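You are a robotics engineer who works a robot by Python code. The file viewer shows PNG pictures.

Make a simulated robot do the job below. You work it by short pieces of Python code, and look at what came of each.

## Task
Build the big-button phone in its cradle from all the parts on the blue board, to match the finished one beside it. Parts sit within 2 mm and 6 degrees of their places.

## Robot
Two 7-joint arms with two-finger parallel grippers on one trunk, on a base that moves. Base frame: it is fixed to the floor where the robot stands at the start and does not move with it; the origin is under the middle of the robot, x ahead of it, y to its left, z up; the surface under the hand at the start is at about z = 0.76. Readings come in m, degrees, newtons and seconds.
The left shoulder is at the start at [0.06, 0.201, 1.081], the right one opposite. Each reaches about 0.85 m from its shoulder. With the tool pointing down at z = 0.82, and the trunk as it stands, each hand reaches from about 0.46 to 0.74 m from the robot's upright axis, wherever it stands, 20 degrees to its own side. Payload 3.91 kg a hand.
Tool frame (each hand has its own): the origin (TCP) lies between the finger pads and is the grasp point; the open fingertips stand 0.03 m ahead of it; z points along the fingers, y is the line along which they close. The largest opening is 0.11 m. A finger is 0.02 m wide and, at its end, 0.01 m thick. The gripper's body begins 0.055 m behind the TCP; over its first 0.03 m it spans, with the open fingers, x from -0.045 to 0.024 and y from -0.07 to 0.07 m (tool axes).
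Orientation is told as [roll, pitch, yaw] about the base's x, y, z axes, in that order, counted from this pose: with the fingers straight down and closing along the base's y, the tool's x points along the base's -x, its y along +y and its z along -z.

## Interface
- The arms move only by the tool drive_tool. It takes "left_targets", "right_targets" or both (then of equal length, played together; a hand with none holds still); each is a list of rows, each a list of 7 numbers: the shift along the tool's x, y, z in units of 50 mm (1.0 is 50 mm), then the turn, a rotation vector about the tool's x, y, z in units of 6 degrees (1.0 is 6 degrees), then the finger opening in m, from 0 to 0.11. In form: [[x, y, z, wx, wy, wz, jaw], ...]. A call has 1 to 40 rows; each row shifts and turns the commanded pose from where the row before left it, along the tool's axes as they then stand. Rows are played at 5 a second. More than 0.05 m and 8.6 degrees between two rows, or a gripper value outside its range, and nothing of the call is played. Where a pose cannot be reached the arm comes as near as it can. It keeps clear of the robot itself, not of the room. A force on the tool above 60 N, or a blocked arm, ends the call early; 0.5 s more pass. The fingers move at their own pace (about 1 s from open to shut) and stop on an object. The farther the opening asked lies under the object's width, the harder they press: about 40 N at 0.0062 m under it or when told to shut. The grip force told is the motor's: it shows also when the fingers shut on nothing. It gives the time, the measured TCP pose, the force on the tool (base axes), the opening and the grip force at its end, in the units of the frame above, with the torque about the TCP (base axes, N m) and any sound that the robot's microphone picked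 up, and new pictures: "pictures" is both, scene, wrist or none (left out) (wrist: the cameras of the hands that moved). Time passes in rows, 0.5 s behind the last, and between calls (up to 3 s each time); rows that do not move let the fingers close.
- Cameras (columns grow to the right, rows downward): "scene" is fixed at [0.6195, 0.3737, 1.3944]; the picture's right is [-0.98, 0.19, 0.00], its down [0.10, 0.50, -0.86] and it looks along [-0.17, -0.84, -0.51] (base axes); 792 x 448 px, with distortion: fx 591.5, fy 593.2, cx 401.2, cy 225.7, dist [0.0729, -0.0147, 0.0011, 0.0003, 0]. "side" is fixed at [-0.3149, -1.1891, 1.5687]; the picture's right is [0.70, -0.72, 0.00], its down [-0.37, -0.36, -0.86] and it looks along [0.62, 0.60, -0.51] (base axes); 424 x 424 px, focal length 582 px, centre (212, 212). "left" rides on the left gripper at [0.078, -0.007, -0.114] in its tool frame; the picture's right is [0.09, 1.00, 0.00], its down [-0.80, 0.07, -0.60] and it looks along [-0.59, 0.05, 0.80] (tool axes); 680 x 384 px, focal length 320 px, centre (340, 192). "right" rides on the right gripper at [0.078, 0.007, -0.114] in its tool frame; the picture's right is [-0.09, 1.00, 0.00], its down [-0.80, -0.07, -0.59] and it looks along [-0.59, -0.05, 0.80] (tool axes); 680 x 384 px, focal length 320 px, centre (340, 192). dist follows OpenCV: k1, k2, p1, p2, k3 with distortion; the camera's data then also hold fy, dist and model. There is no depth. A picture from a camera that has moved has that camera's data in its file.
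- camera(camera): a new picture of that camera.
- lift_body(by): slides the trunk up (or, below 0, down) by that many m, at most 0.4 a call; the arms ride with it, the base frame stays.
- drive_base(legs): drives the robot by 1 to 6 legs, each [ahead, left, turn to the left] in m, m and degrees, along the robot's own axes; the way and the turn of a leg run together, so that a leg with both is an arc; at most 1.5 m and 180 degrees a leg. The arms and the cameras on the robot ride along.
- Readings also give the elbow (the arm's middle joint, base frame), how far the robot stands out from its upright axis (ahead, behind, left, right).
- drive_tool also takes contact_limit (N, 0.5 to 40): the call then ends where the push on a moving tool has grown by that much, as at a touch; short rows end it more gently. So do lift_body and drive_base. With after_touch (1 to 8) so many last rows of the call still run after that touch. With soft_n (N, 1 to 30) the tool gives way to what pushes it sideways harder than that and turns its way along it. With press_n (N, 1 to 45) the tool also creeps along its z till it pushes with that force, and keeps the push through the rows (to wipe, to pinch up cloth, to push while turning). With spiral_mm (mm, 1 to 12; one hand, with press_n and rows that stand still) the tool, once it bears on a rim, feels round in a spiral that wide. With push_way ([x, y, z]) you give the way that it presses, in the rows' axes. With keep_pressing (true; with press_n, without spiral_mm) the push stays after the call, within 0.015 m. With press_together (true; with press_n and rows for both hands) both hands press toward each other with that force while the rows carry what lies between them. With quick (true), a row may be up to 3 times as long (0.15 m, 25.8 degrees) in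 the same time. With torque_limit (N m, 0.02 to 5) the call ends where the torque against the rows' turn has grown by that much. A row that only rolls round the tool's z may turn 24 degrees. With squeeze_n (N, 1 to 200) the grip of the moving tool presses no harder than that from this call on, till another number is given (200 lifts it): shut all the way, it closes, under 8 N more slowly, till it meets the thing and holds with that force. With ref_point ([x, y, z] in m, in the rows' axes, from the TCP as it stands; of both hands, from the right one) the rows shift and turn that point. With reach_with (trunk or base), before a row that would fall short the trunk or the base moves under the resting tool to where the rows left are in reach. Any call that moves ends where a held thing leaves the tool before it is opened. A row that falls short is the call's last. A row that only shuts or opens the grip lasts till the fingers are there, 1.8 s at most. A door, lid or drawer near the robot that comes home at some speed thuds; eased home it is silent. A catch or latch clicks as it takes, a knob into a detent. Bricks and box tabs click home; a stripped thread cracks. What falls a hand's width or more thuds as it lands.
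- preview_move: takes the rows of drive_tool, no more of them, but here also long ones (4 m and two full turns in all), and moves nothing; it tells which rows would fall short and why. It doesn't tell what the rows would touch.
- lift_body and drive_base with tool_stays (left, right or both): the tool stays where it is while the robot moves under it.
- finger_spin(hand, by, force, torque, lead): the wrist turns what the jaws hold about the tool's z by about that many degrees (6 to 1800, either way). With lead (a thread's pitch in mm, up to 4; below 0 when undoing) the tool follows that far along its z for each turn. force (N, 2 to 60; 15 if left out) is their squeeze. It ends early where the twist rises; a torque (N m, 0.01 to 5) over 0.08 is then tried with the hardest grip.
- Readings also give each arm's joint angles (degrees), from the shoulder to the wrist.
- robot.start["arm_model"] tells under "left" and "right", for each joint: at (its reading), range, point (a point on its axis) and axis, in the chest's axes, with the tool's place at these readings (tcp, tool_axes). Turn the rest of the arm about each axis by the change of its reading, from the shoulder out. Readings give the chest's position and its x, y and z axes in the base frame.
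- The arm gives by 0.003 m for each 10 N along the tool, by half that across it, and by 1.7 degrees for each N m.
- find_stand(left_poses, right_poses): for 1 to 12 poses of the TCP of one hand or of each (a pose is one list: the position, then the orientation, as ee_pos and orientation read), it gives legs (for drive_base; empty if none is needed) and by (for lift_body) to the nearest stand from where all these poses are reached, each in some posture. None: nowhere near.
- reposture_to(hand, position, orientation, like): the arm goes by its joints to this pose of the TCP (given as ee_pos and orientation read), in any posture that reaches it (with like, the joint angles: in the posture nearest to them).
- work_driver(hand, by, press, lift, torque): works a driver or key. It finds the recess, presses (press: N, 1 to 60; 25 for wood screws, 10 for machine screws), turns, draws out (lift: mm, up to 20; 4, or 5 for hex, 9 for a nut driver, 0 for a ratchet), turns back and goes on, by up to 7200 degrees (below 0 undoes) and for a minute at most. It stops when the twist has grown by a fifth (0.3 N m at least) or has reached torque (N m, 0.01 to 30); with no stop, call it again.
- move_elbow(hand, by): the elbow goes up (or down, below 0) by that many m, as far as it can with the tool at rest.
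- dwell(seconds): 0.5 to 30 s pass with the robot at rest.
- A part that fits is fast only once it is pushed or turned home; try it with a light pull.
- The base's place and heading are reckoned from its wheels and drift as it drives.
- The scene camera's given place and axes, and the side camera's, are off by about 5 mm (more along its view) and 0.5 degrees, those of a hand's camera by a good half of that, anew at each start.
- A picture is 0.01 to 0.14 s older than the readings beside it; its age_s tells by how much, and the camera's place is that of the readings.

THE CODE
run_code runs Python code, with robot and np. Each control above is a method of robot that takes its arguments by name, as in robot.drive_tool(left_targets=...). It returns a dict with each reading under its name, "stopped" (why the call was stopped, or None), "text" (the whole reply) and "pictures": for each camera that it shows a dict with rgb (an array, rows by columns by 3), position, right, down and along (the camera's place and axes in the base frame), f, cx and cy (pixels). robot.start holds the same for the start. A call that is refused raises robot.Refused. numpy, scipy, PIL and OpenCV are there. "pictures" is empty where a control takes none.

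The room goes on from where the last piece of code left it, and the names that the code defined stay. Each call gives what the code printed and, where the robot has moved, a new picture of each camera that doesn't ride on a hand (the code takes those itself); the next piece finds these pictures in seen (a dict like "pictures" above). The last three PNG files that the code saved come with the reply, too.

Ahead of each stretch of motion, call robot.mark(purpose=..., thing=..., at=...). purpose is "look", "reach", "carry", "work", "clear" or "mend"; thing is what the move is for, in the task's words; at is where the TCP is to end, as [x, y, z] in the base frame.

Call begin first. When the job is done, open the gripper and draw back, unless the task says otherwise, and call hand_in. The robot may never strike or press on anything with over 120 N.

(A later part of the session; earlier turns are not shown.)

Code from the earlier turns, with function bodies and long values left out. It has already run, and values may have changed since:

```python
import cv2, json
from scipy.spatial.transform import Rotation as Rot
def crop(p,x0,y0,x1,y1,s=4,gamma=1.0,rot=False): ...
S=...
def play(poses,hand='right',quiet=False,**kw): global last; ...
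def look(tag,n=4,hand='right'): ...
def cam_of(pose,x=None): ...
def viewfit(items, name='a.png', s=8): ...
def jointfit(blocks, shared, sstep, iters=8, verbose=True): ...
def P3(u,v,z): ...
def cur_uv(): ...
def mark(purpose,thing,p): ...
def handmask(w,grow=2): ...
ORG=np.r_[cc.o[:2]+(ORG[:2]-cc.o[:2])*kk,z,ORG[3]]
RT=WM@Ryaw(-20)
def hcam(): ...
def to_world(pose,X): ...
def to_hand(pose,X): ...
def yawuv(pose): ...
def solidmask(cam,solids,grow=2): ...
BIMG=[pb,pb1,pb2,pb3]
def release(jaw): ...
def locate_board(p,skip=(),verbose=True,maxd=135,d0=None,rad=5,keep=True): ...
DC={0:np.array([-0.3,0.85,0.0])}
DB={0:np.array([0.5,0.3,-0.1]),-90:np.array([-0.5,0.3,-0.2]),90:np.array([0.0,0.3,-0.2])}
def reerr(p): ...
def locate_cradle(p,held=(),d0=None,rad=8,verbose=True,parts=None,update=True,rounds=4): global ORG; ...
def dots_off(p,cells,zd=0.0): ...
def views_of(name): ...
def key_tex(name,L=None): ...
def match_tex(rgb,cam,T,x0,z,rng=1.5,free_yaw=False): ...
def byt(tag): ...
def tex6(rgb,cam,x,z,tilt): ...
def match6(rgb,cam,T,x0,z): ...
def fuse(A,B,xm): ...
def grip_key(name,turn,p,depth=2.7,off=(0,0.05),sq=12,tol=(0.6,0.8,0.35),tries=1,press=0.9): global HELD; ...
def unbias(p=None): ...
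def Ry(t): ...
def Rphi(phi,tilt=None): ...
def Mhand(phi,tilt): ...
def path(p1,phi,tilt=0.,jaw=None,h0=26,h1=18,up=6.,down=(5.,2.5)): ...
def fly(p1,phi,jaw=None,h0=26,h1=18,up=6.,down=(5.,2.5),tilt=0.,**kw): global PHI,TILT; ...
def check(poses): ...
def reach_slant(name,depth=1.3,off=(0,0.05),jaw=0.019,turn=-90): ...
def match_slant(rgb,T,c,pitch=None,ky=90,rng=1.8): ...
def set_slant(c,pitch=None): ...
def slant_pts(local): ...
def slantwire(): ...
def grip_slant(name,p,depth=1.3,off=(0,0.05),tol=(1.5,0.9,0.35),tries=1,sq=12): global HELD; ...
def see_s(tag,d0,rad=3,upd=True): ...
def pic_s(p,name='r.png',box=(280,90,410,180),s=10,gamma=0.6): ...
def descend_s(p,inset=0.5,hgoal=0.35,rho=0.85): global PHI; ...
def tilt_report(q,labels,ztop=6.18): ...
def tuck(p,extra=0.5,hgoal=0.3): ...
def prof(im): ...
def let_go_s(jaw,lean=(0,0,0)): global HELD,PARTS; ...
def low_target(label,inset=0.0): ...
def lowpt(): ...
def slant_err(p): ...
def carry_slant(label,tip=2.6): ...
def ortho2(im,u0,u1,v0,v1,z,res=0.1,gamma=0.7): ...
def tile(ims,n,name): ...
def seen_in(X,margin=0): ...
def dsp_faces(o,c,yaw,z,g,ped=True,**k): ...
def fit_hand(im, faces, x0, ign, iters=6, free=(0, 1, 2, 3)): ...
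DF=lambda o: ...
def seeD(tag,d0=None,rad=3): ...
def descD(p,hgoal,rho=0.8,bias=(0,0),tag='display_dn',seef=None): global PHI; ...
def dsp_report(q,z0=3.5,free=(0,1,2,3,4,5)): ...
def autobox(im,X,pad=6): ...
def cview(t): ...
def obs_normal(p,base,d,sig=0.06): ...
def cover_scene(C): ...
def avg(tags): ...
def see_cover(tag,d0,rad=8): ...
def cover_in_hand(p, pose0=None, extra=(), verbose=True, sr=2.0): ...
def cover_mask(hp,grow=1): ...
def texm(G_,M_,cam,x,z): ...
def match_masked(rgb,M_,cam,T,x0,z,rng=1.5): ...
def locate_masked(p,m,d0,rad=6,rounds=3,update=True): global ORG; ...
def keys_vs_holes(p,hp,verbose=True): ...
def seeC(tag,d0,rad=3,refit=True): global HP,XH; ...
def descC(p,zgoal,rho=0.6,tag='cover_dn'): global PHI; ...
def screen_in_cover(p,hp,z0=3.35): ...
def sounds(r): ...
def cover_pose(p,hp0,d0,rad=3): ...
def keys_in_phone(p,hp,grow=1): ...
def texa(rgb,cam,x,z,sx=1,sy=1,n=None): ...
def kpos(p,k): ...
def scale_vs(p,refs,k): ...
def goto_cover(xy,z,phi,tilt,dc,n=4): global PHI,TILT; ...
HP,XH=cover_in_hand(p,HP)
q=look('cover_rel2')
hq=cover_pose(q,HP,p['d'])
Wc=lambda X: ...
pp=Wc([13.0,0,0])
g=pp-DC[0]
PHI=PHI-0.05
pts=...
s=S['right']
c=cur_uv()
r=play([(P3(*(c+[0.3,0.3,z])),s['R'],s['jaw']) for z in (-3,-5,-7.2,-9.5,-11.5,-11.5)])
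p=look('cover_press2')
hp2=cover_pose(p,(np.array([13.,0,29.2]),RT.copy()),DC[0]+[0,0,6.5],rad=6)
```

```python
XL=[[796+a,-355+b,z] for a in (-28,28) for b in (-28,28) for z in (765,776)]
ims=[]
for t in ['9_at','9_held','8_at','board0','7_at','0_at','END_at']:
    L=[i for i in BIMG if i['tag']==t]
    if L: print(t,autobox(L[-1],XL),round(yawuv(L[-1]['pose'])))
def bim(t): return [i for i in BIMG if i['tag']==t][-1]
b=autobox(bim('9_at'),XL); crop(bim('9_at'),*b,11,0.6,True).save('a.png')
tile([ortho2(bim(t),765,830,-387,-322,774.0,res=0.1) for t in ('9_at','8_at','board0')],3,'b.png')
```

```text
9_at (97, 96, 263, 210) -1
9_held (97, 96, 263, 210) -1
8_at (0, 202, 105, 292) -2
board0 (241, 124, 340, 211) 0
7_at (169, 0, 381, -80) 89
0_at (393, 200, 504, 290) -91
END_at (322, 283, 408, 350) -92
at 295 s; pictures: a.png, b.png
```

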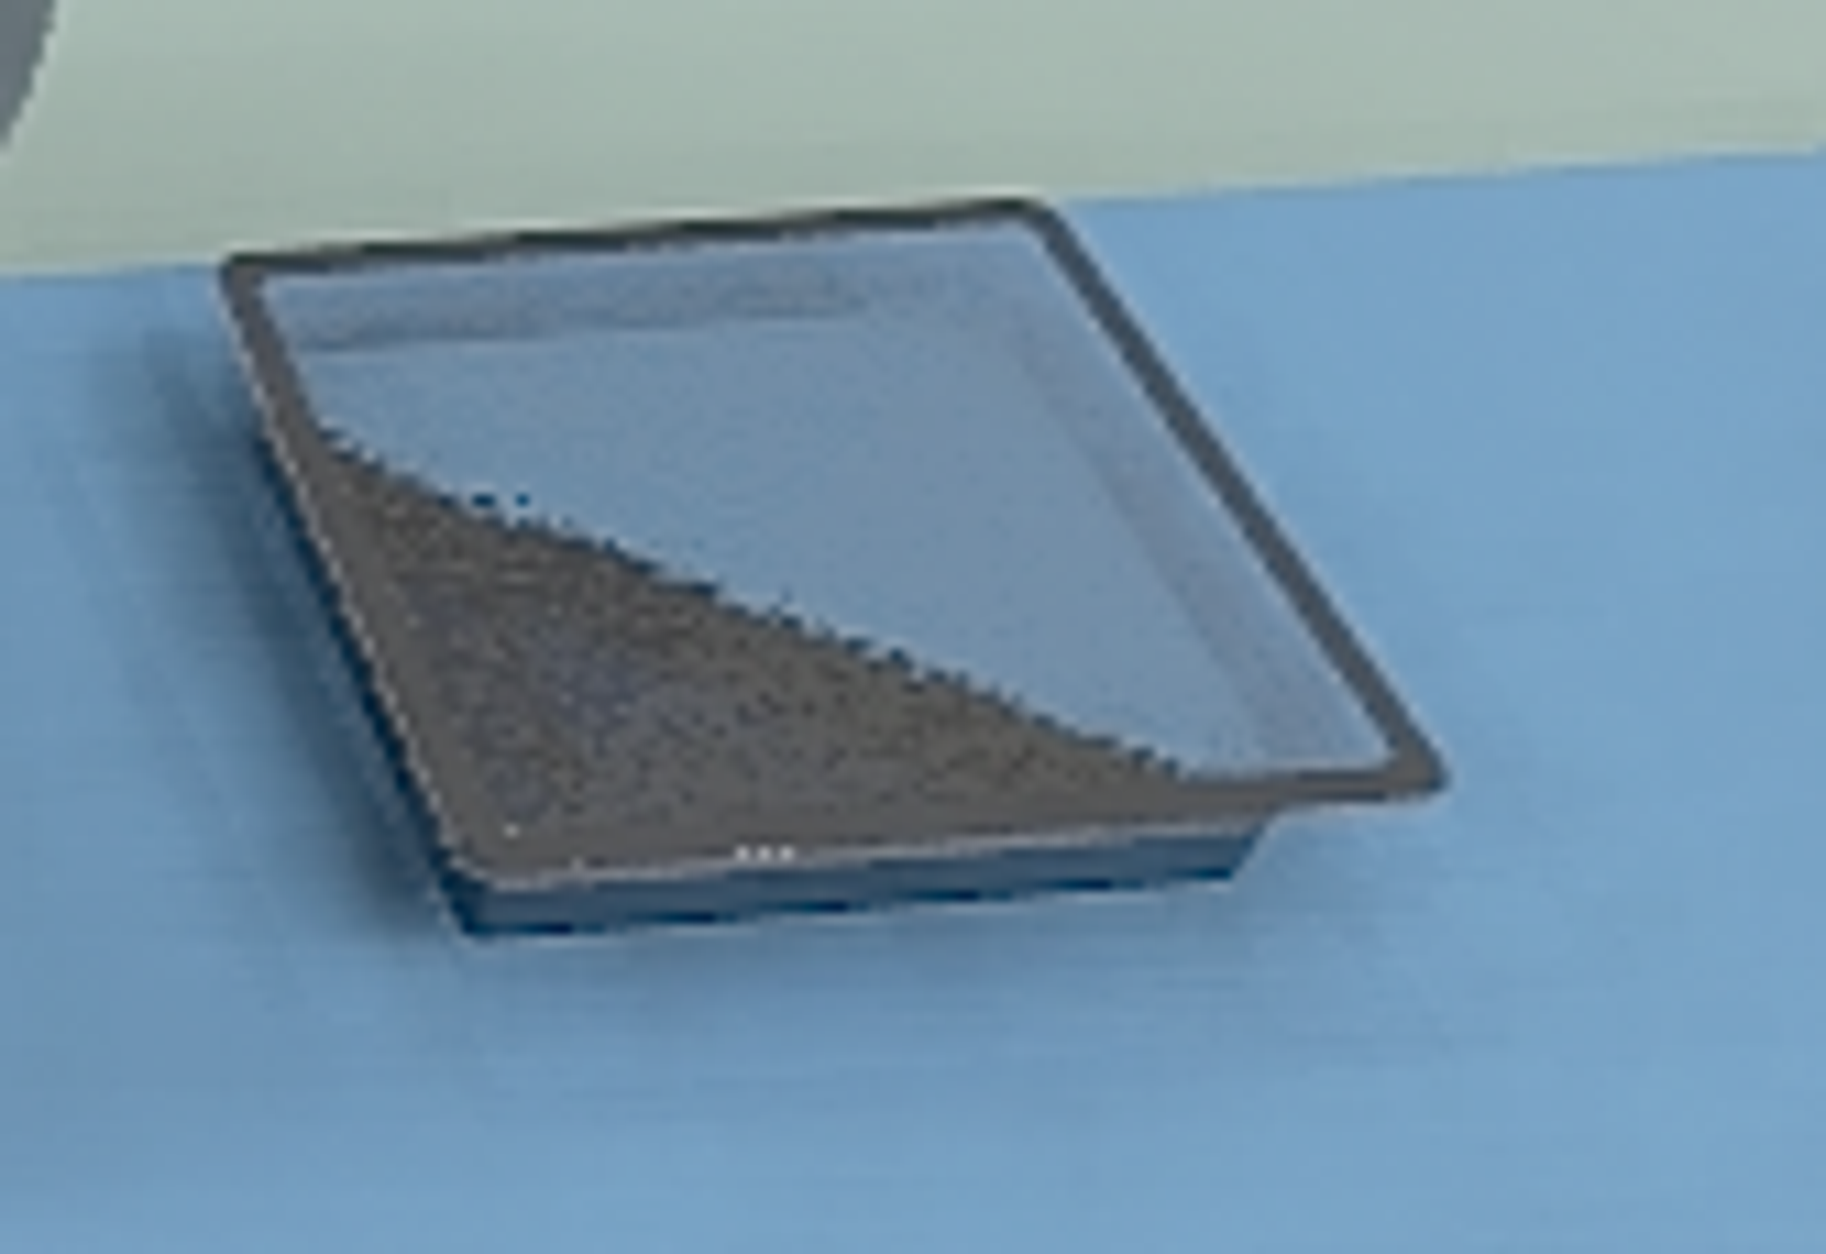

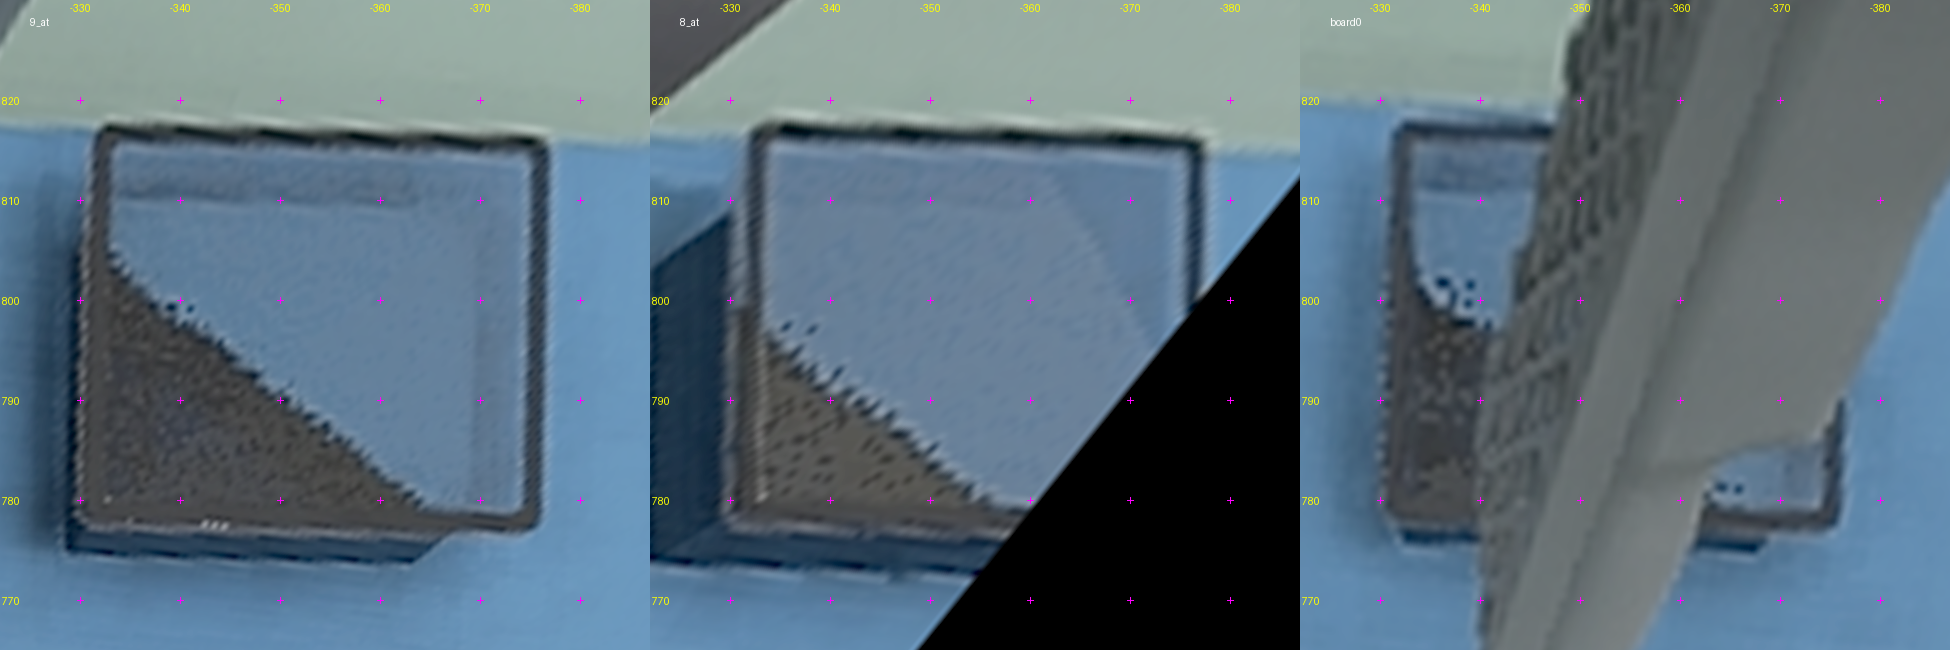

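```python
a=crop(bim('8_at'),0,200,105,262,17,0.55,True); b=crop(bim('8_held'),0,200,105,262,17,0.55,True); tile([a,b],1,'a.png')
print([(i['tag'],autobox(i,XL)) for i in BIMG if 0<autobox(i,XL)[2]-autobox(i,XL)[0]<300 and 0<autobox(i,XL)[1]<235 and autobox(i,XL)[3]>autobox(i,XL)[1]])
crop(bim('9_at'),190,110,255,200,16,0.55,True).save('b.png')
```

```text
[('board0', (241, 124, 340, 211)), ('board1', (244, 152, 360, 250)), ('board2', (242, 173, 364, 274)), ('board3', (238, 180, 364, 282)), ('led_pre', (323, 156, 436, 255)), ('led_at', (320, 162, 436, 263)), ('led_held', (322, 162, 437, 263)), ('MENU_at', (0, 118, 59, 232)), ('MENU_held', (0, 119, 53, 234)), ('8_at', (0, 202, 105, 292)), ('8_held', (0, 201, 103, 291)), ('0_at', (393, 200, 504, 290)), ('0_held', (388, 197, 498, 288)), ('*_at', (77, 190, 221, 284)), ('*_at2', (78, 190, 221, 283)), ('*_held', (76, 189, 219, 282)), ('CALL_at', (463, 185, 594, 279)), ('CALL_held', (465, 187, 596, 281)), ('9_at', (97, 96, 263, 210)), ('9_at2', (98, 95, 263, 209)), ('9_held', (97, 96, 263, 210)), ('display_at', (295, 231, 396, 313)), ('display_held', (296, 232, 397, 314))]
at 295 s; pictures: b.png
```

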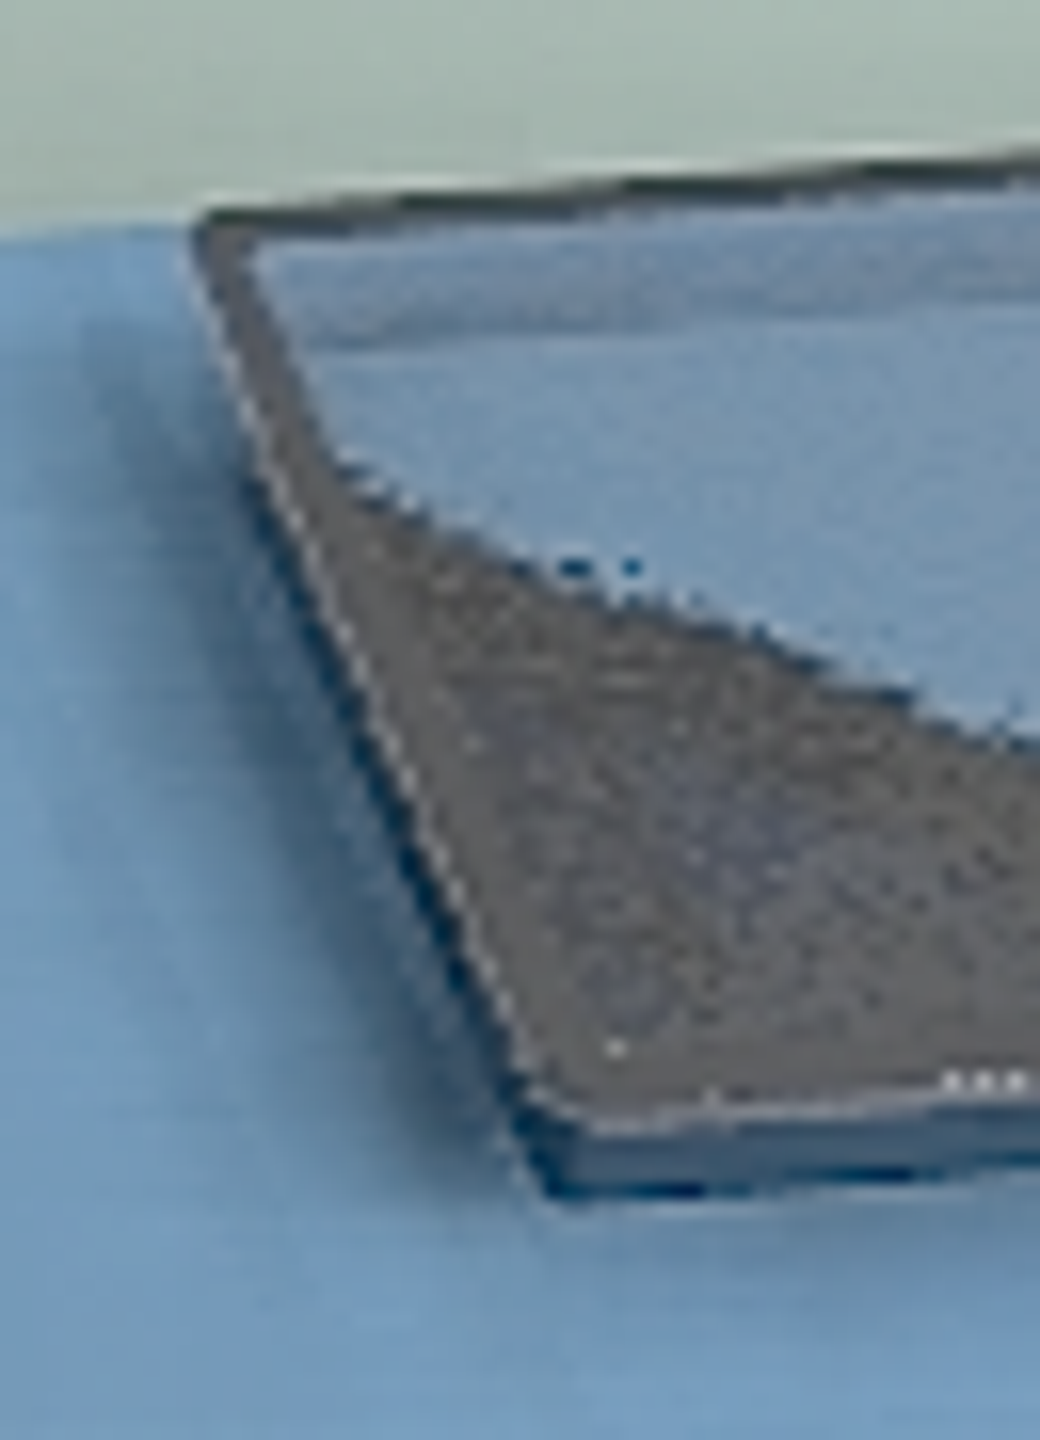

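```python
a=crop(bim('8_at'),0,200,105,255,15,0.55,True); b=crop(bim('MENU_at'),0,125,105,180,15,0.55,True); tile([a,b],1,'a.png')
tile([ortho2(bim(t),768,826,-384,-326,773.7,res=0.12) for t in ('9_at','8_at','*_at','MENU_at','CALL_at','0_at','led_pre','board1')],4,'b.png')
```

```text
at 295 s; pictures: a.png, b.png
```

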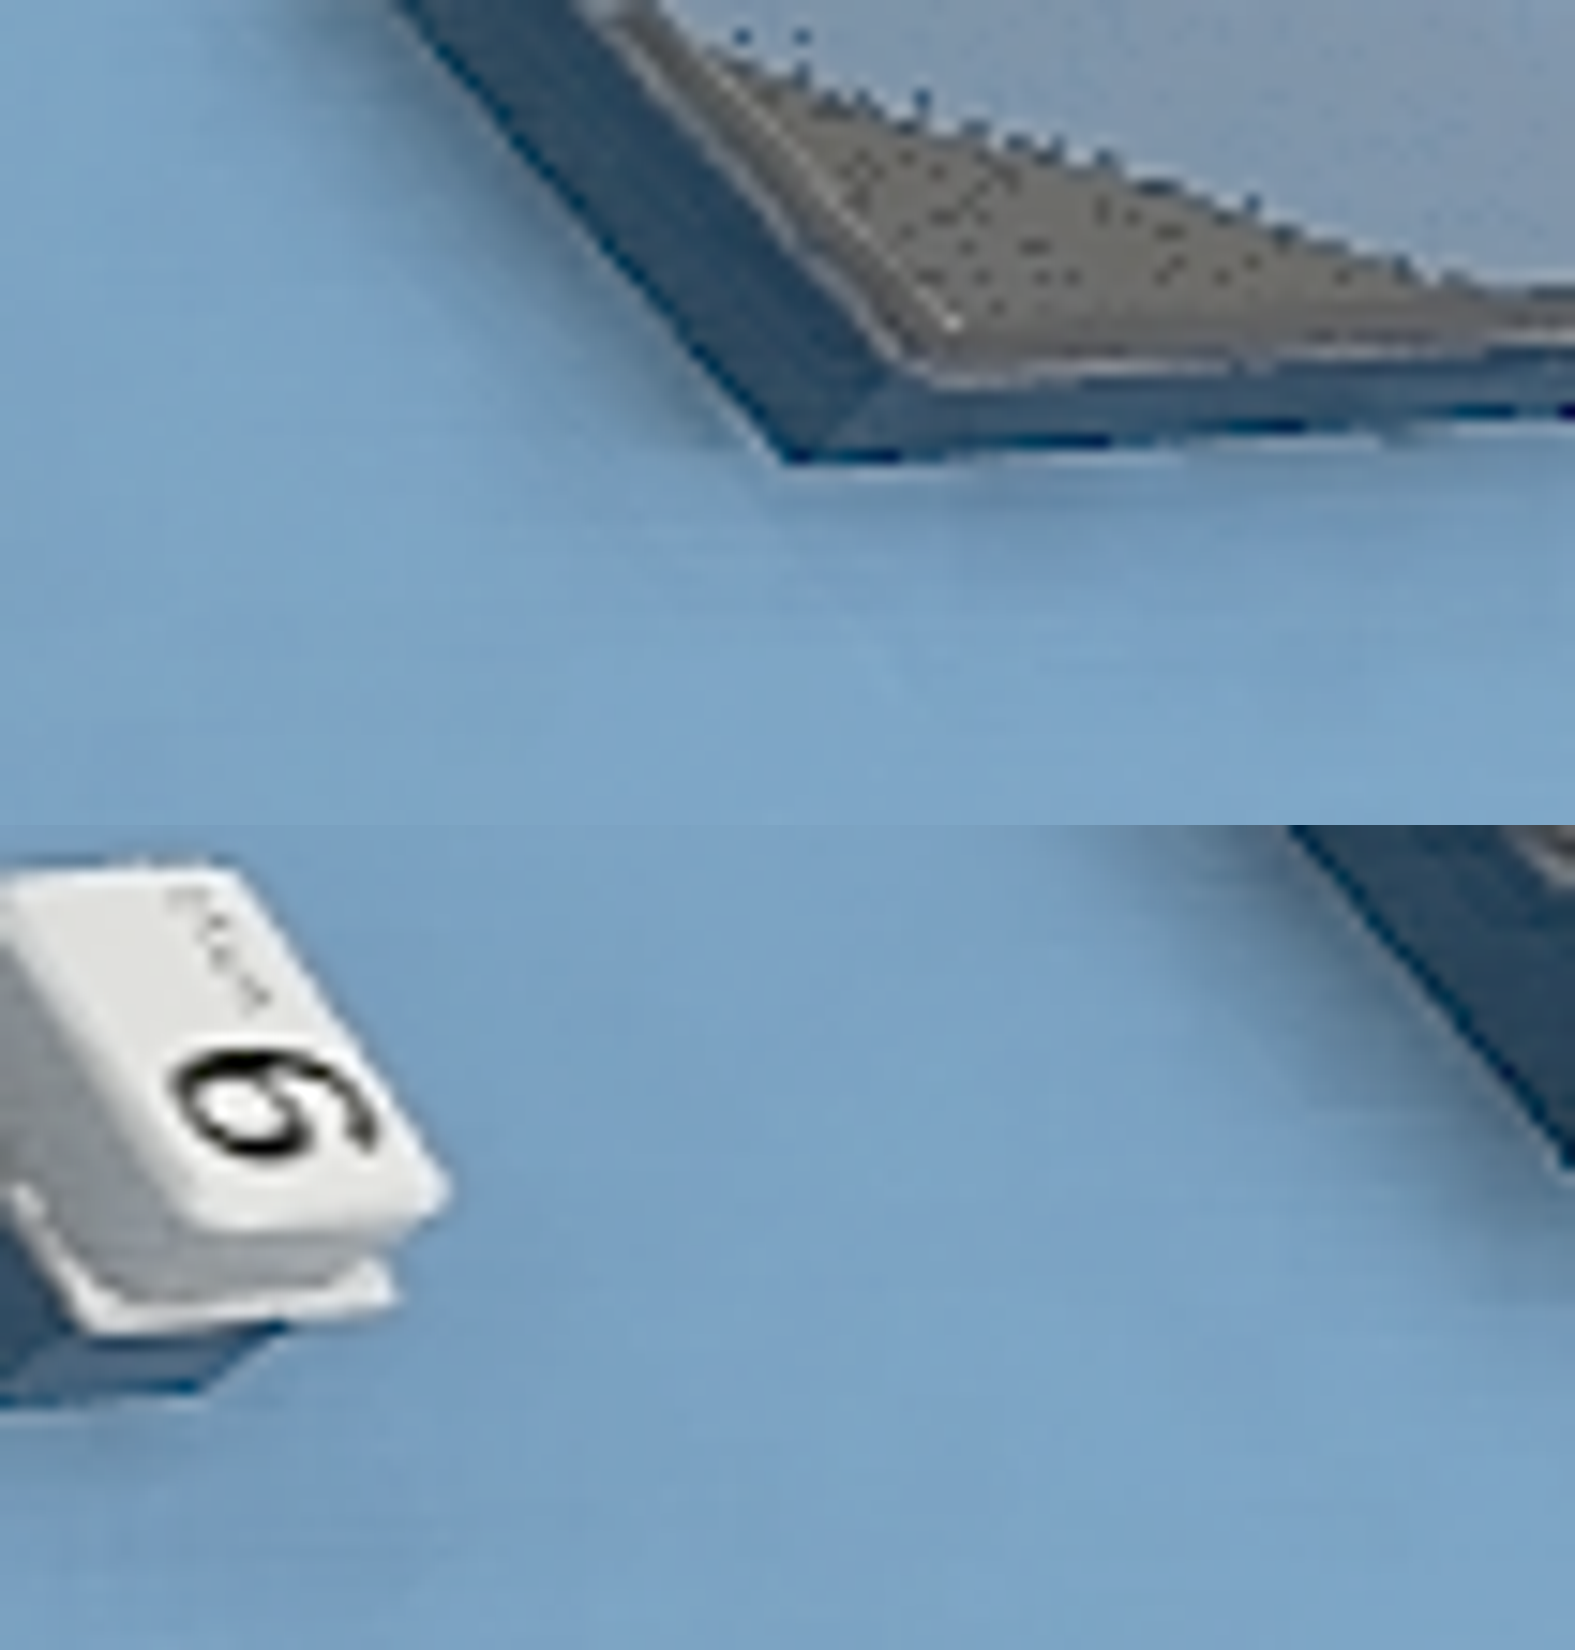

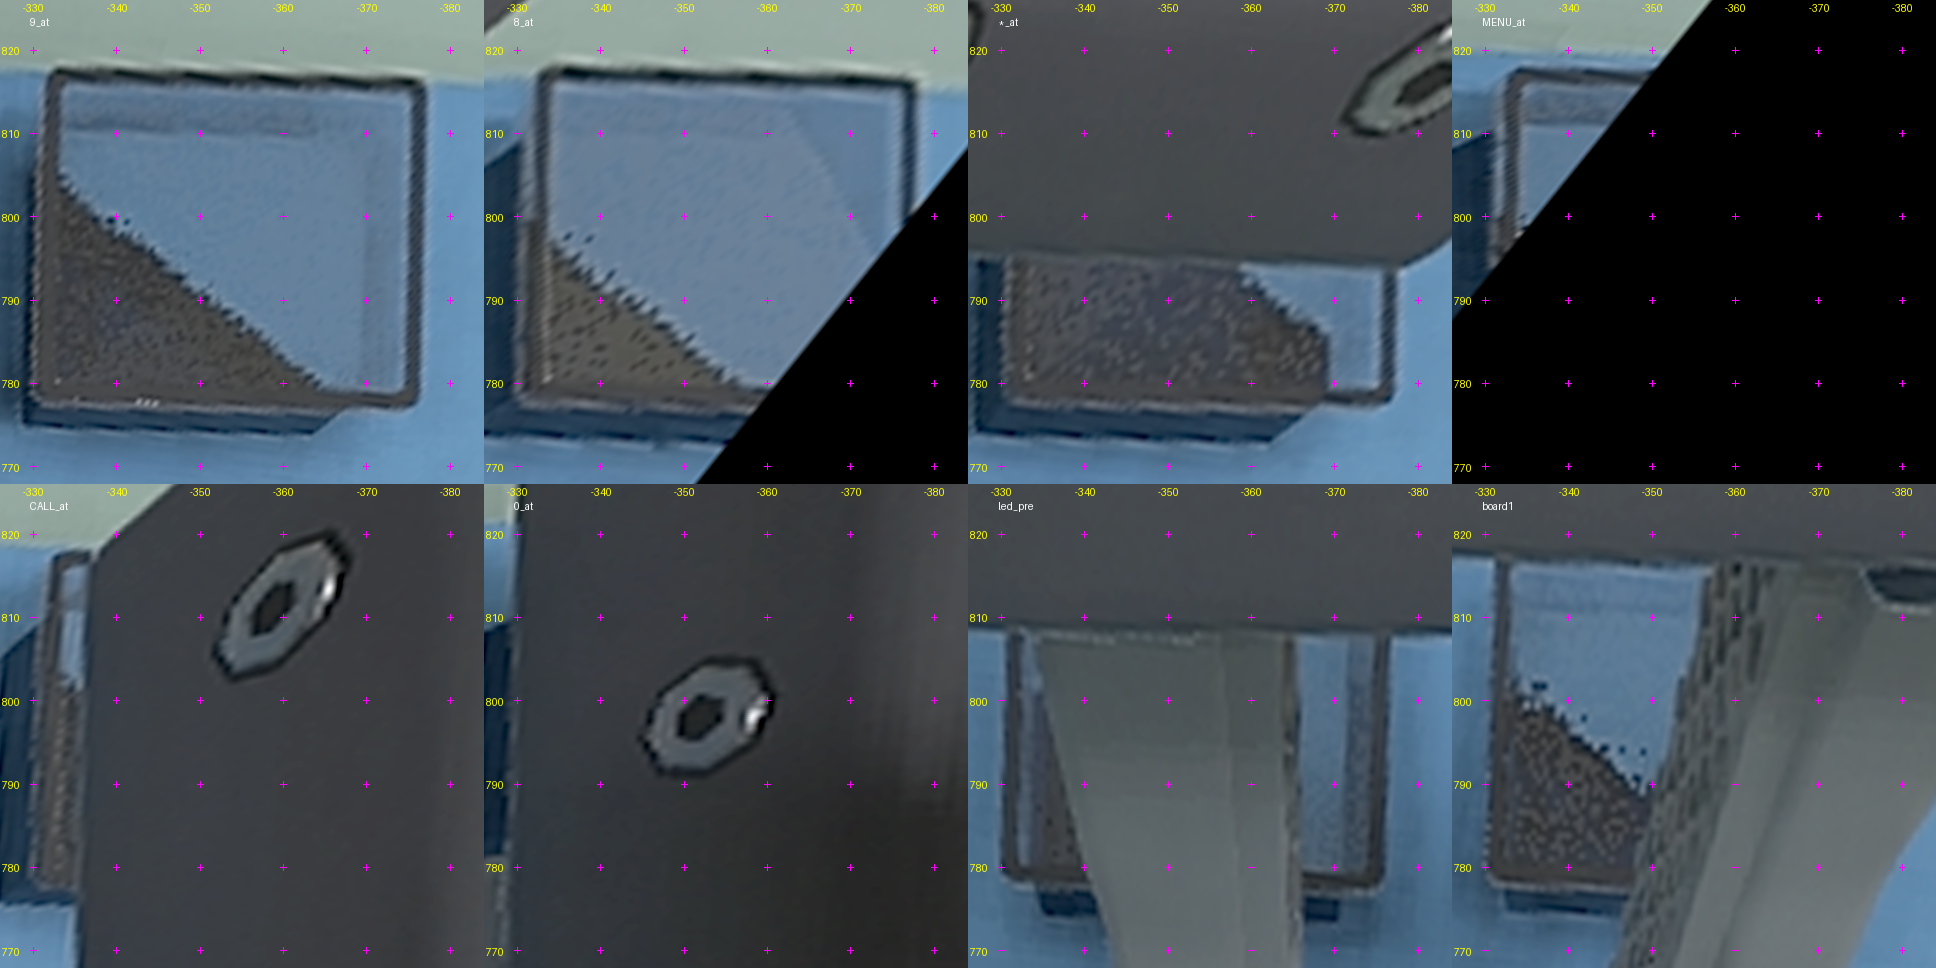

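```python
GL=dict(u=797.,v=-353.4,yaw=-1.6,z=774.5,a=45.6,b=39.6,r=2.0,w=1.7,t=1.2)
def lens_faces(o,c,yaw,z,g):
    P=place(rect(g['b'],g['a'],g['r'],4),c,yaw)
    f=prism(P,z-g['t'],z,o,'l',yaw=yaw)
    f+=flat(place(rect(g['b']-2*g['w'],g['a']-2*g['w'],0.6,3),c,yaw),z,'gl')
    f+=flat(place(rect(g['b']-2*g['w']-4,g['a']-2*g['w']-4),c,yaw),z,'gl*')
    return f
def lens_mask(im,g=GL):
    cam=cam_of(im['pose']); c=[g['u'],g['v']]
    inner=1-solidmask(cam,[solid(place(rect(g['b']-2*g['w']+1.2,g['a']-2*g['w']+1.2),c,g['yaw']),g['z'],g['z'],'a')],0)
    core=1-solidmask(cam,[solid(place(rect(g['b']-2*g['w']-2.4,g['a']-2*g['w']-2.4),c,g['yaw']),g['z'],g['z'],'a')],0)
    rgb=im['rgb'].astype(float); dark=((rgb[...,2]-rgb[...,0])<22)&(core>0)
    bad=cv2.dilate(dark.astype(np.uint8),np.ones((11,11),np.uint8))
    post=1-solidmask(cam,[solid(place(rect(33,37),c,g['yaw']),765,771.9,'a')],1)
    outer=1-solidmask(cam,[solid(place(rect(g['b'],g['a']),c,g['yaw']),g['z'],g['z'],'a')],0)
    green=(rgb[...,1]>rgb[...,2]+2)&(rgb.mean(-1)>100); green=cv2.dilate(green.astype(np.uint8),np.ones((3,3),np.uint8))
    return handmask(im['w'])*(1-bad*inner)*(1-post*(1-outer))*(1-green*(1-inner))
keysL=['u','v','yaw','z','a','b','w','t']
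blocks=[]
for t in ('9_at','9_held','8_at','8_held','*_at','board0','led_pre','board1','MENU_at'):
    im=bim(t); cam=cam_of(im['pose'])
    def fn(x,sh,cam=cam):
        g=dict(GL,**dict(zip(keysL,sh))); c2=cam.shifted(x*1.0); return c2,lens_faces(cam.o,[g['u'],g['v']],g['yaw'],g['z'],g)
    def fn0(x,sh,fn=fn): return fn(np.zeros(2),sh)
    b=dict(x=np.zeros(1),step=np.array([0.1]),fn=fn0,tag=t); b['patch']=Patch(im['rgb'],*fn0(0,[GL[k] for k in keysL]),pad=3,ign=('gl*',),mask=lens_mask(im)); blocks.append(b)
sh=jointfit(blocks,[GL[k] for k in keysL],[0.15,0.15,0.3,0.15,0.2,0.2,0.15,0.2],iters=8)
GL.update(zip(keysL,sh)); print({k:round(float(v),2) for k,v in GL.items()})
viewfit([(b['patch'],*b['fn'](0,sh)) for b in (blocks[0],blocks[2],blocks[5])],'a.png',s=4)
```

```text
0 2682078 [ 796.89 -353.47   -1.52  774.56   45.72   39.62    1.84    1.23]
1 1058694 [ 796.86 -353.46   -1.48  774.6    45.68   39.66    1.87    1.14]
2 1065579 [ 796.87 -353.5    -1.45  774.57   45.67   39.69    1.86    1.08]
3 1057529 [ 796.9  -353.53   -1.49  774.53   45.74   39.71    1.89    1.  ]
4 1057407 [ 796.88 -353.51   -1.53  774.57   45.69   39.7     1.89    1.04]
5 1059859 [ 796.91 -353.54   -1.49  774.53   45.75   39.75    1.91    0.96]
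6 1035877 [ 796.89 -353.52   -1.5   774.56   45.72   39.71    1.89    0.99]
7 1047059 [ 796.87 -353.5    -1.47  774.57   45.75   39.73    1.91    0.96]
{'u': 796.87, 'v': -353.5, 'yaw': -1.47, 'z': 774.57, 'a': 45.75, 'b': 39.73, 'r': 2.0, 'w': 1.91, 't': 0.96}
at 295 s; pictures: a.png
```

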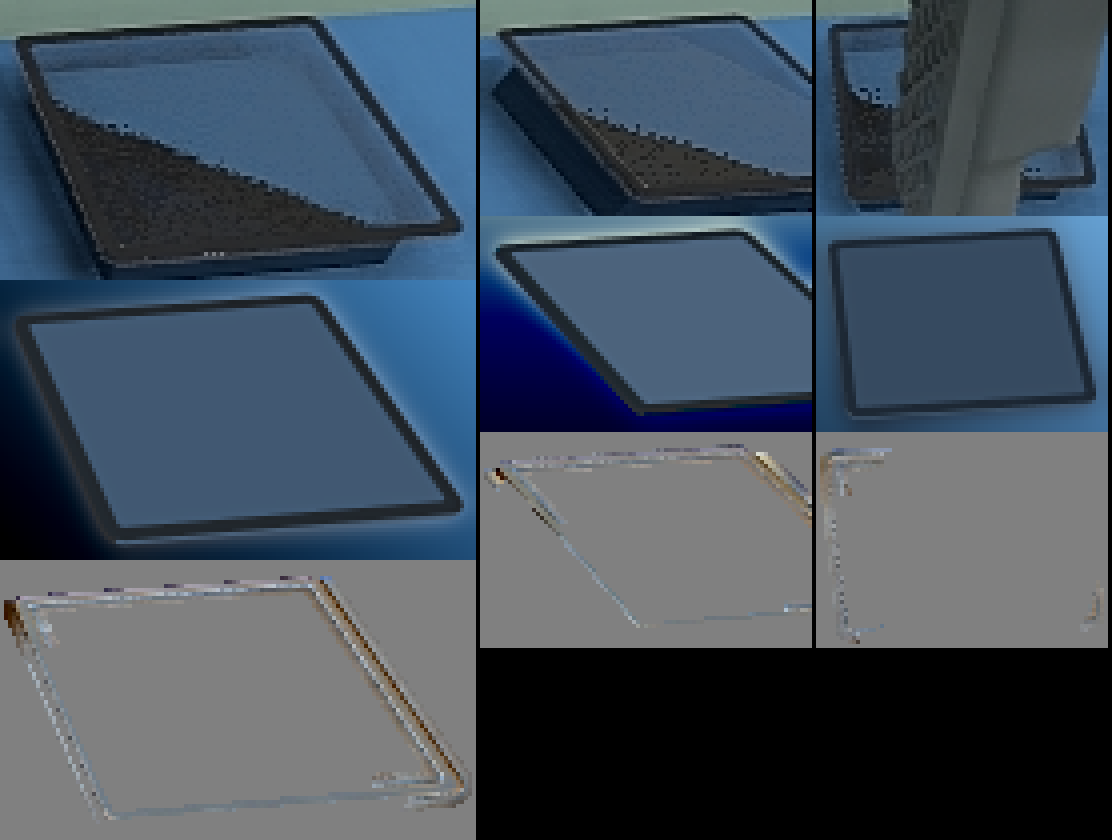

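```python
DB[0]=np.array([0.1,3.9,2.2])
tgtL=np.array([GL['u'],GL['v'],GL['z']+28.5])
check(path(tgtL-DB[0],GL['yaw'],0.,0.054,up=13.))
print([ (x[0]*1000).round(0).tolist() for x in path(tgtL-DB[0],GL['yaw'],0.,0.054,up=13.)])
```

```text
16 rows, max step 42.1 mm 0.01 deg
every row is in reach
[[290.0, -381.0, 815.0], [291.0, -382.0, 823.0], [306.0, -392.0, 833.0], [335.0, -412.0, 837.0], [370.0, -435.0, 838.0], [405.0, -459.0, 838.0], [440.0, -482.0, 837.0], [475.0, -506.0, 836.0], [510.0, -529.0, 834.0], [544.0, -553.0, 831.0], [579.0, -576.0, 827.0], [608.0, -596.0, 823.0], [625.0, -607.0, 815.0], [626.0, -608.0, 808.0], [626.0, -608.0, 803.0], [626.0, -608.0, 801.0]]
at 295 s; pictures: scene, side
```

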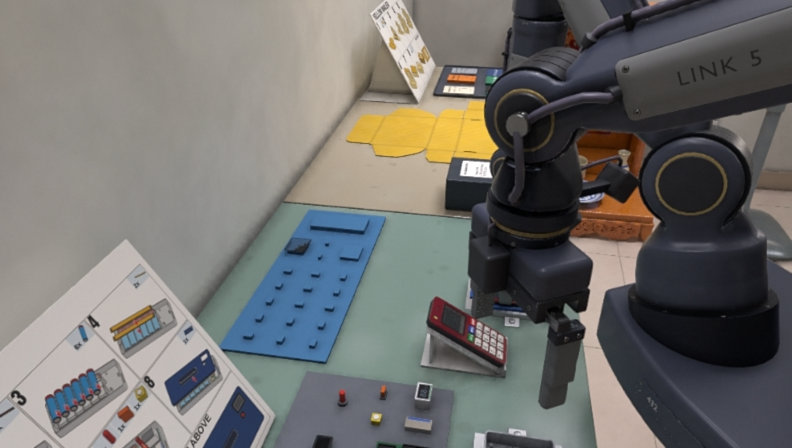

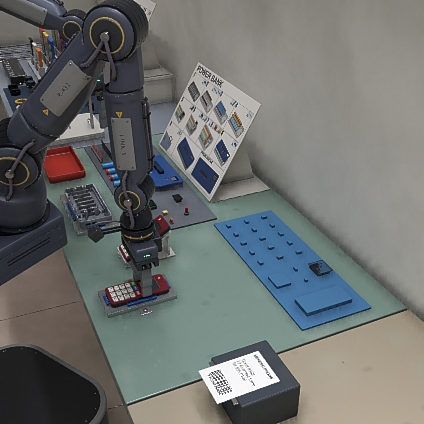

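```python
COV_IMG=p; COV_HP=hp2
mark('reach','display lens',P3(*tgtL))
r=fly(tgtL-DB[0],GL['yaw'],jaw=0.054,up=13.); print(sounds(r))
p=look('lens_at',n=6)
try: locate_board(p,skip=(),d0=DB[0],rad=6)
except Exception as e: print('locate failed',e)
print(list(p.get('obs',{})))
crop(p,150,0,530,240,5,0.8,True).save('a.png')
```

```text
t 299.0 pos [ 0.6274 -0.6071  0.8046] err mm [0.9 1.3 3.7] ori [0.1, -0.1, -21.5] F [0.3, 0.1, 0.4] w 0.0542 g 0.0 | stop: None ["right joints allow a turn about the tool's z of: [200.0, -150.0]"]
[]
lens_at true [ 797.27 -354.26  802.92] dev [ 0.5   3.15  2.05  0.01 -0.   -0.  ] n 2 rms 0.01  
['p7', 'p9']
at 299 s; pictures: scene, side, a.png
```

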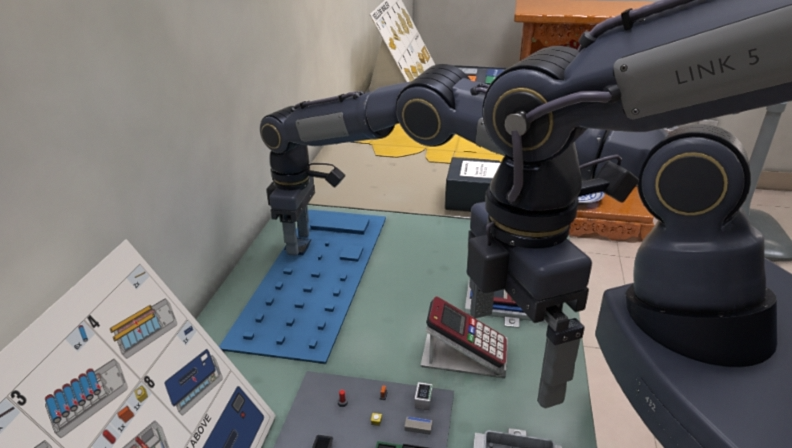

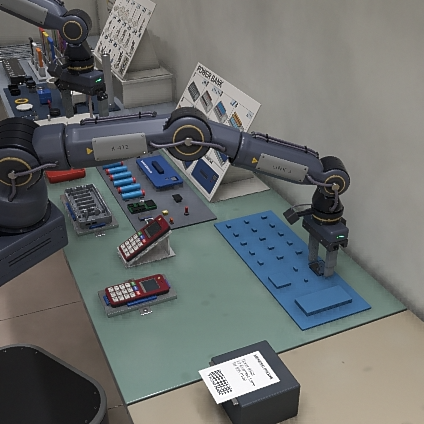

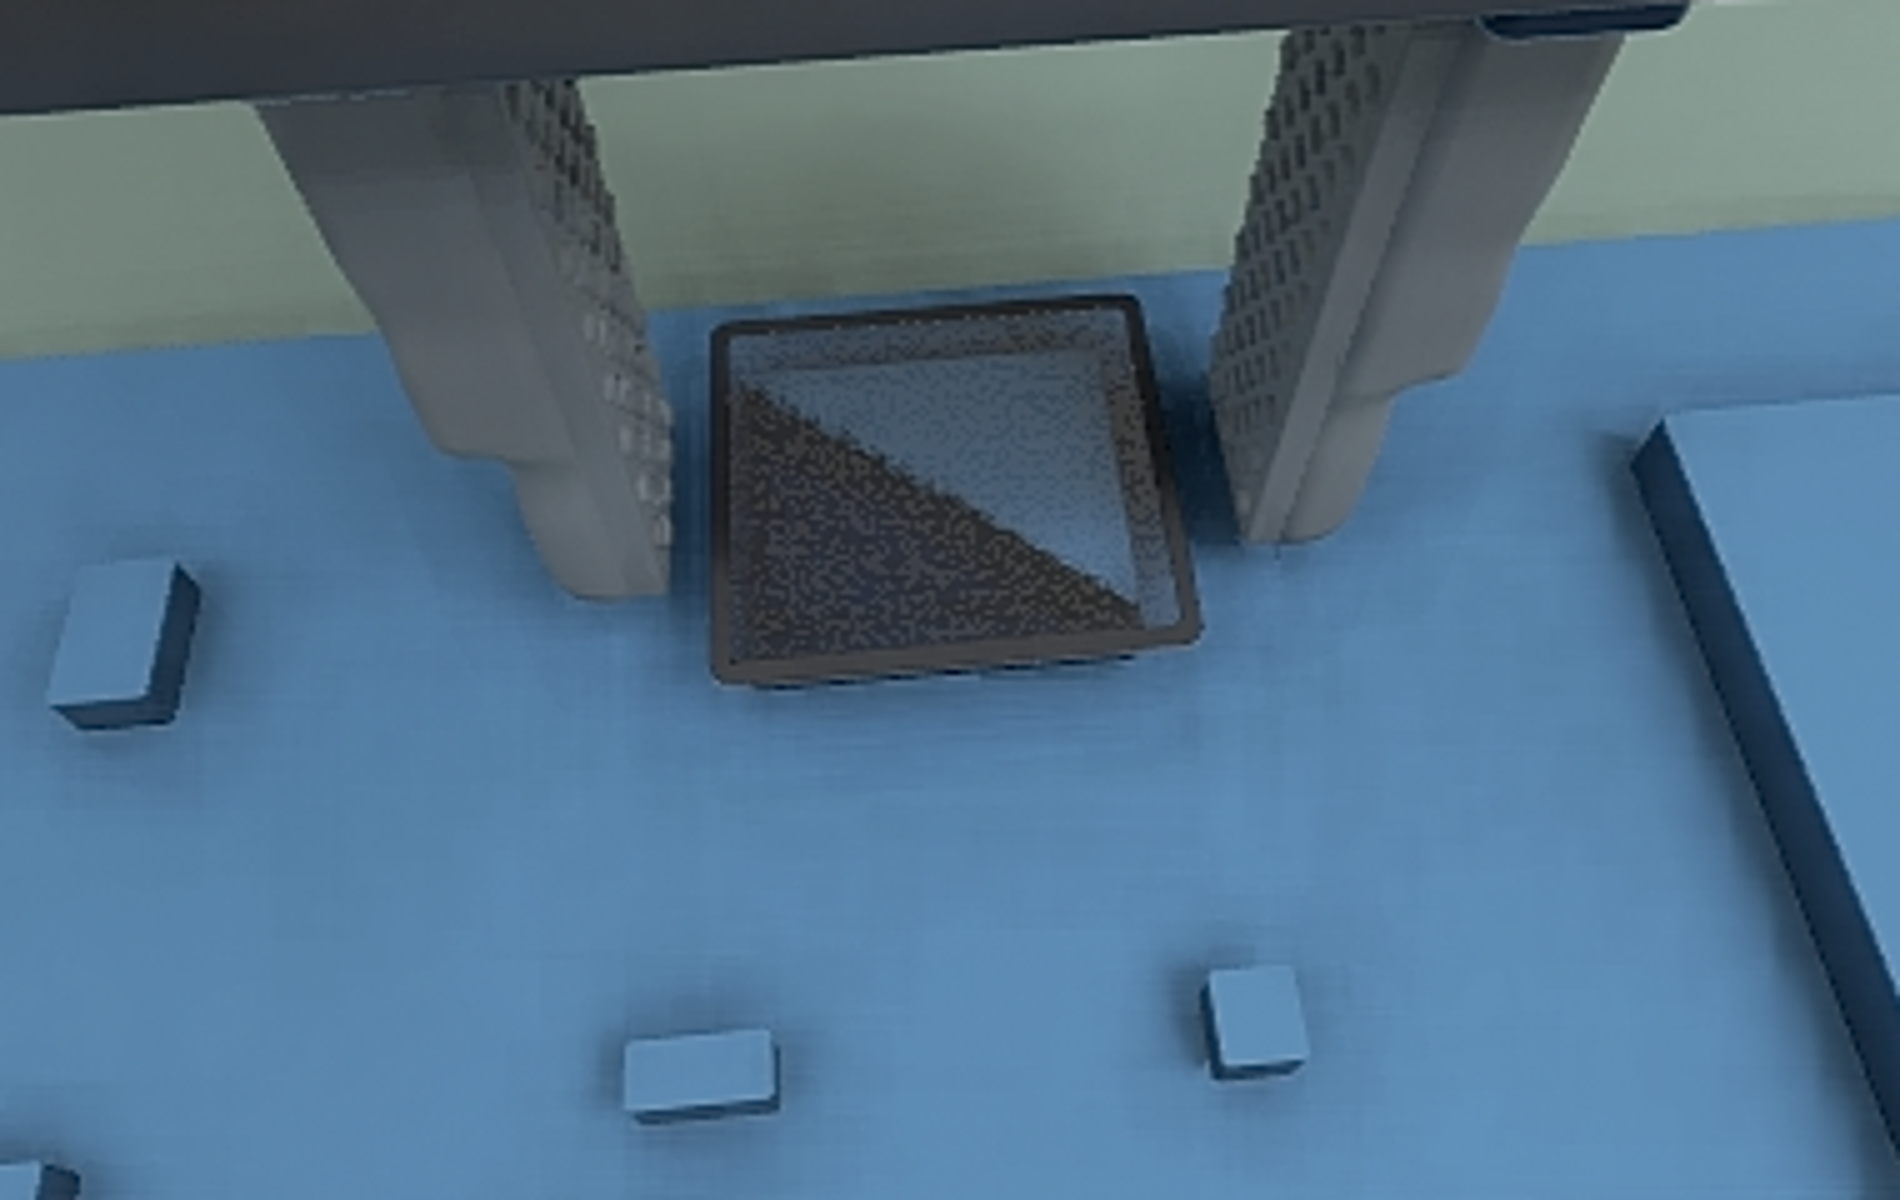

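```python
LF=lambda o:lens_faces(o,[0,0],0,0,GL)
def fit_lens(im,x0,free=(0,1,2,3),mask=None,faces=None,ign=('gl*',),iters=8):
    faces=faces or LF; x0=np.array(x0,float); free=list(free); st=np.array([0.15,0.15,0.25,0.2,0.4,0.4])
    def fn(v,s=None):
        x=x0.copy(); x[free]=v; R=Rot.from_euler('ZXY',x[3:6],degrees=True).as_matrix()
        cam=cam_of((-R.T@x[:3],R.T@RT)); return cam,faces(cam.o)
    b=dict(x=x0[free].copy(),step=st[free],fn=fn); b['patch']=Patch(im['rgb'],*fn(b['x']),pad=3,ign=ign,mask=handmask(im['w'],1)*(1 if mask is None else mask))
    jointfit([b],[],[],iters=iters,verbose=False); x=x0.copy(); x[free]=b['x']; return x,(b['patch'],*fn(b['x']))
def lens_on_post(p):
    X=to_hand(p['pose'],[GL['u'],GL['v'],GL['z']]); x0=np.r_[X,GL['yaw']-yawuv(p['pose']),0,0]
    cam=hcam(); core=solidmask(cam,[solid(place(rect(GL['b']-2.6,GL['a']-2.6),X,x0[3]),X[2],X[2],'a')],0)
    post=1-solidmask(cam,[solid(place(rect(33,37),X,x0[3]),X[2]-9.5,X[2]-2.6,'a')],1)*1.0
    outer=1-solidmask(cam,[solid(place(rect(GL['b'],GL['a']),X,x0[3]),X[2],X[2],'a')],0)
    m=core*(1-post*(1-outer))
    xa,it=fit_lens(p,x0,mask=m); xb,it2=fit_lens(p,x0,free=(0,1,3),mask=m)
    print(p['tag'],'map',x0[:4].round(2),'direct',xa[:4].round(2),'fixed z',xb[:4].round(2)); return xa,xb,it,it2
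xa,xb,it,it2=lens_on_post(p); viewfit([it,it2],'a.png',s=5)
```

```text
lens_at map [ -0.35   0.79 -28.35  -0.12] direct [ -0.77   0.79 -27.14  -0.06] fixed z [ -0.4    0.73 -28.35   0.02]
at 299 s; pictures: a.png
```

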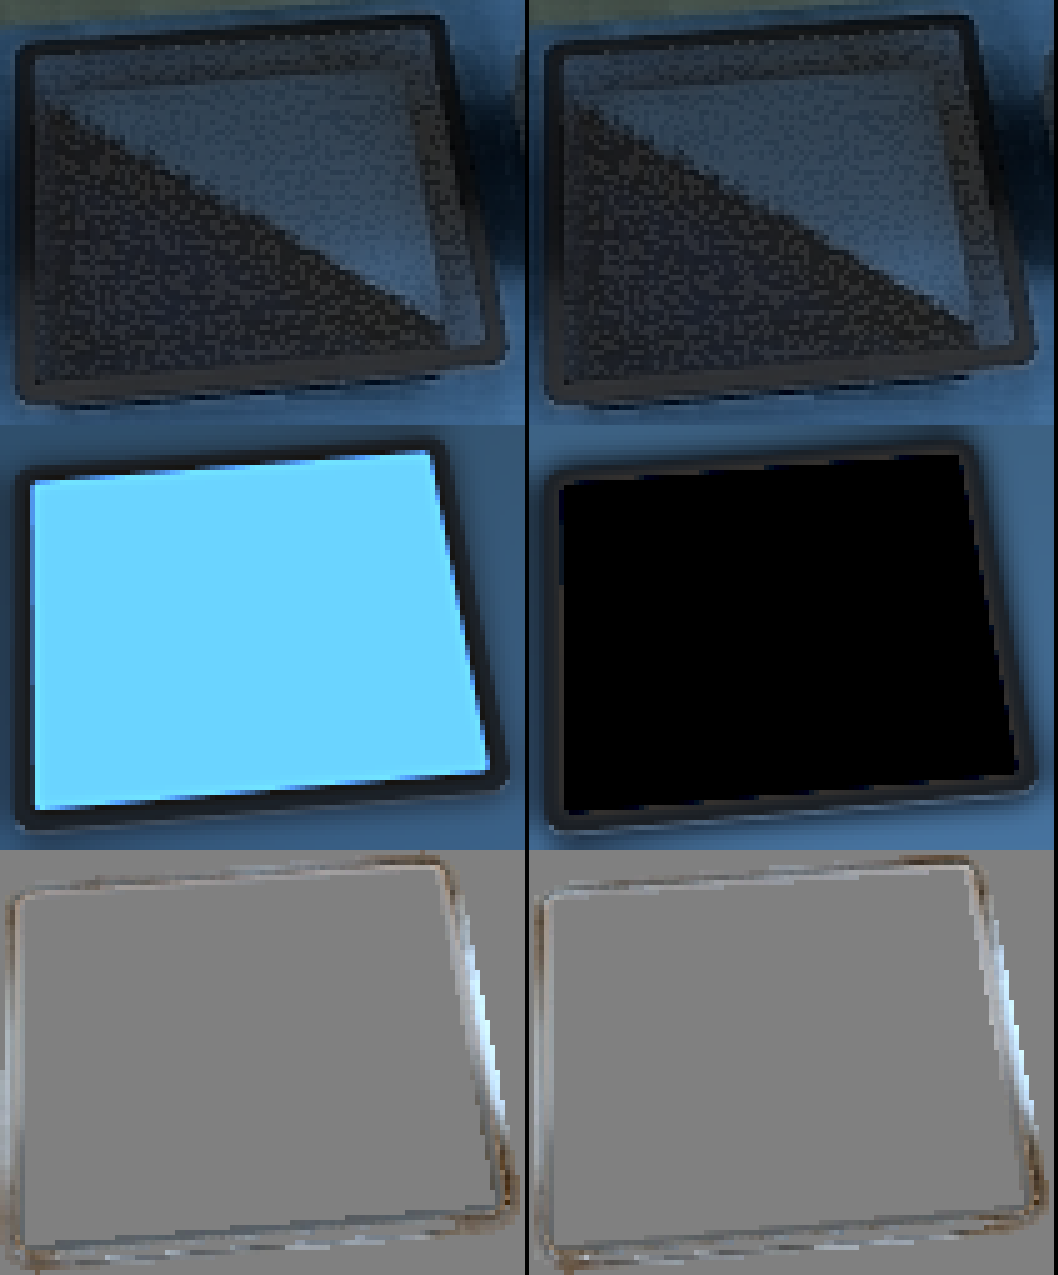

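```python
s=S['right']; c=cur_uv()+[-0.2,0.6,0.0]
r=play([(P3(*c),s['R'],s['jaw']),(P3(*c),s['R'],0.0),(P3(*c),s['R'],0.0)],squeeze_n=10)
q=look('lens_held',n=6); locate_board(q,skip=(),d0=p['d'][:3],rad=5)
xa,xb,it,it2=lens_on_post(q)
crop(q,250,80,430,200,9,0.7,True).save('a.png')
```

```text
t 300.6 pos [ 0.6276 -0.6067  0.8046] err mm [1.1 1.  3.7] ori [0.3, -0.1, -21.5] F [-0.4, -0.4, -0.3] w 0.0453 g 10.9 | stop: None ["right joints allow a turn about the tool's z of: [200.0, -150.0]"]
lens_held true [ 797.18 -353.86  802.96] dev [ 0.6   2.94  2.09  0.01 -0.    0.01] n 2 rms 0.04  
lens_held map [ -0.31   0.32 -28.39  -0.  ] direct [ -0.09  -0.59 -29.7   -0.6 ] fixed z [ -0.68  -0.56 -28.39  -0.37]
at 301 s; pictures: scene, side, a.png
```

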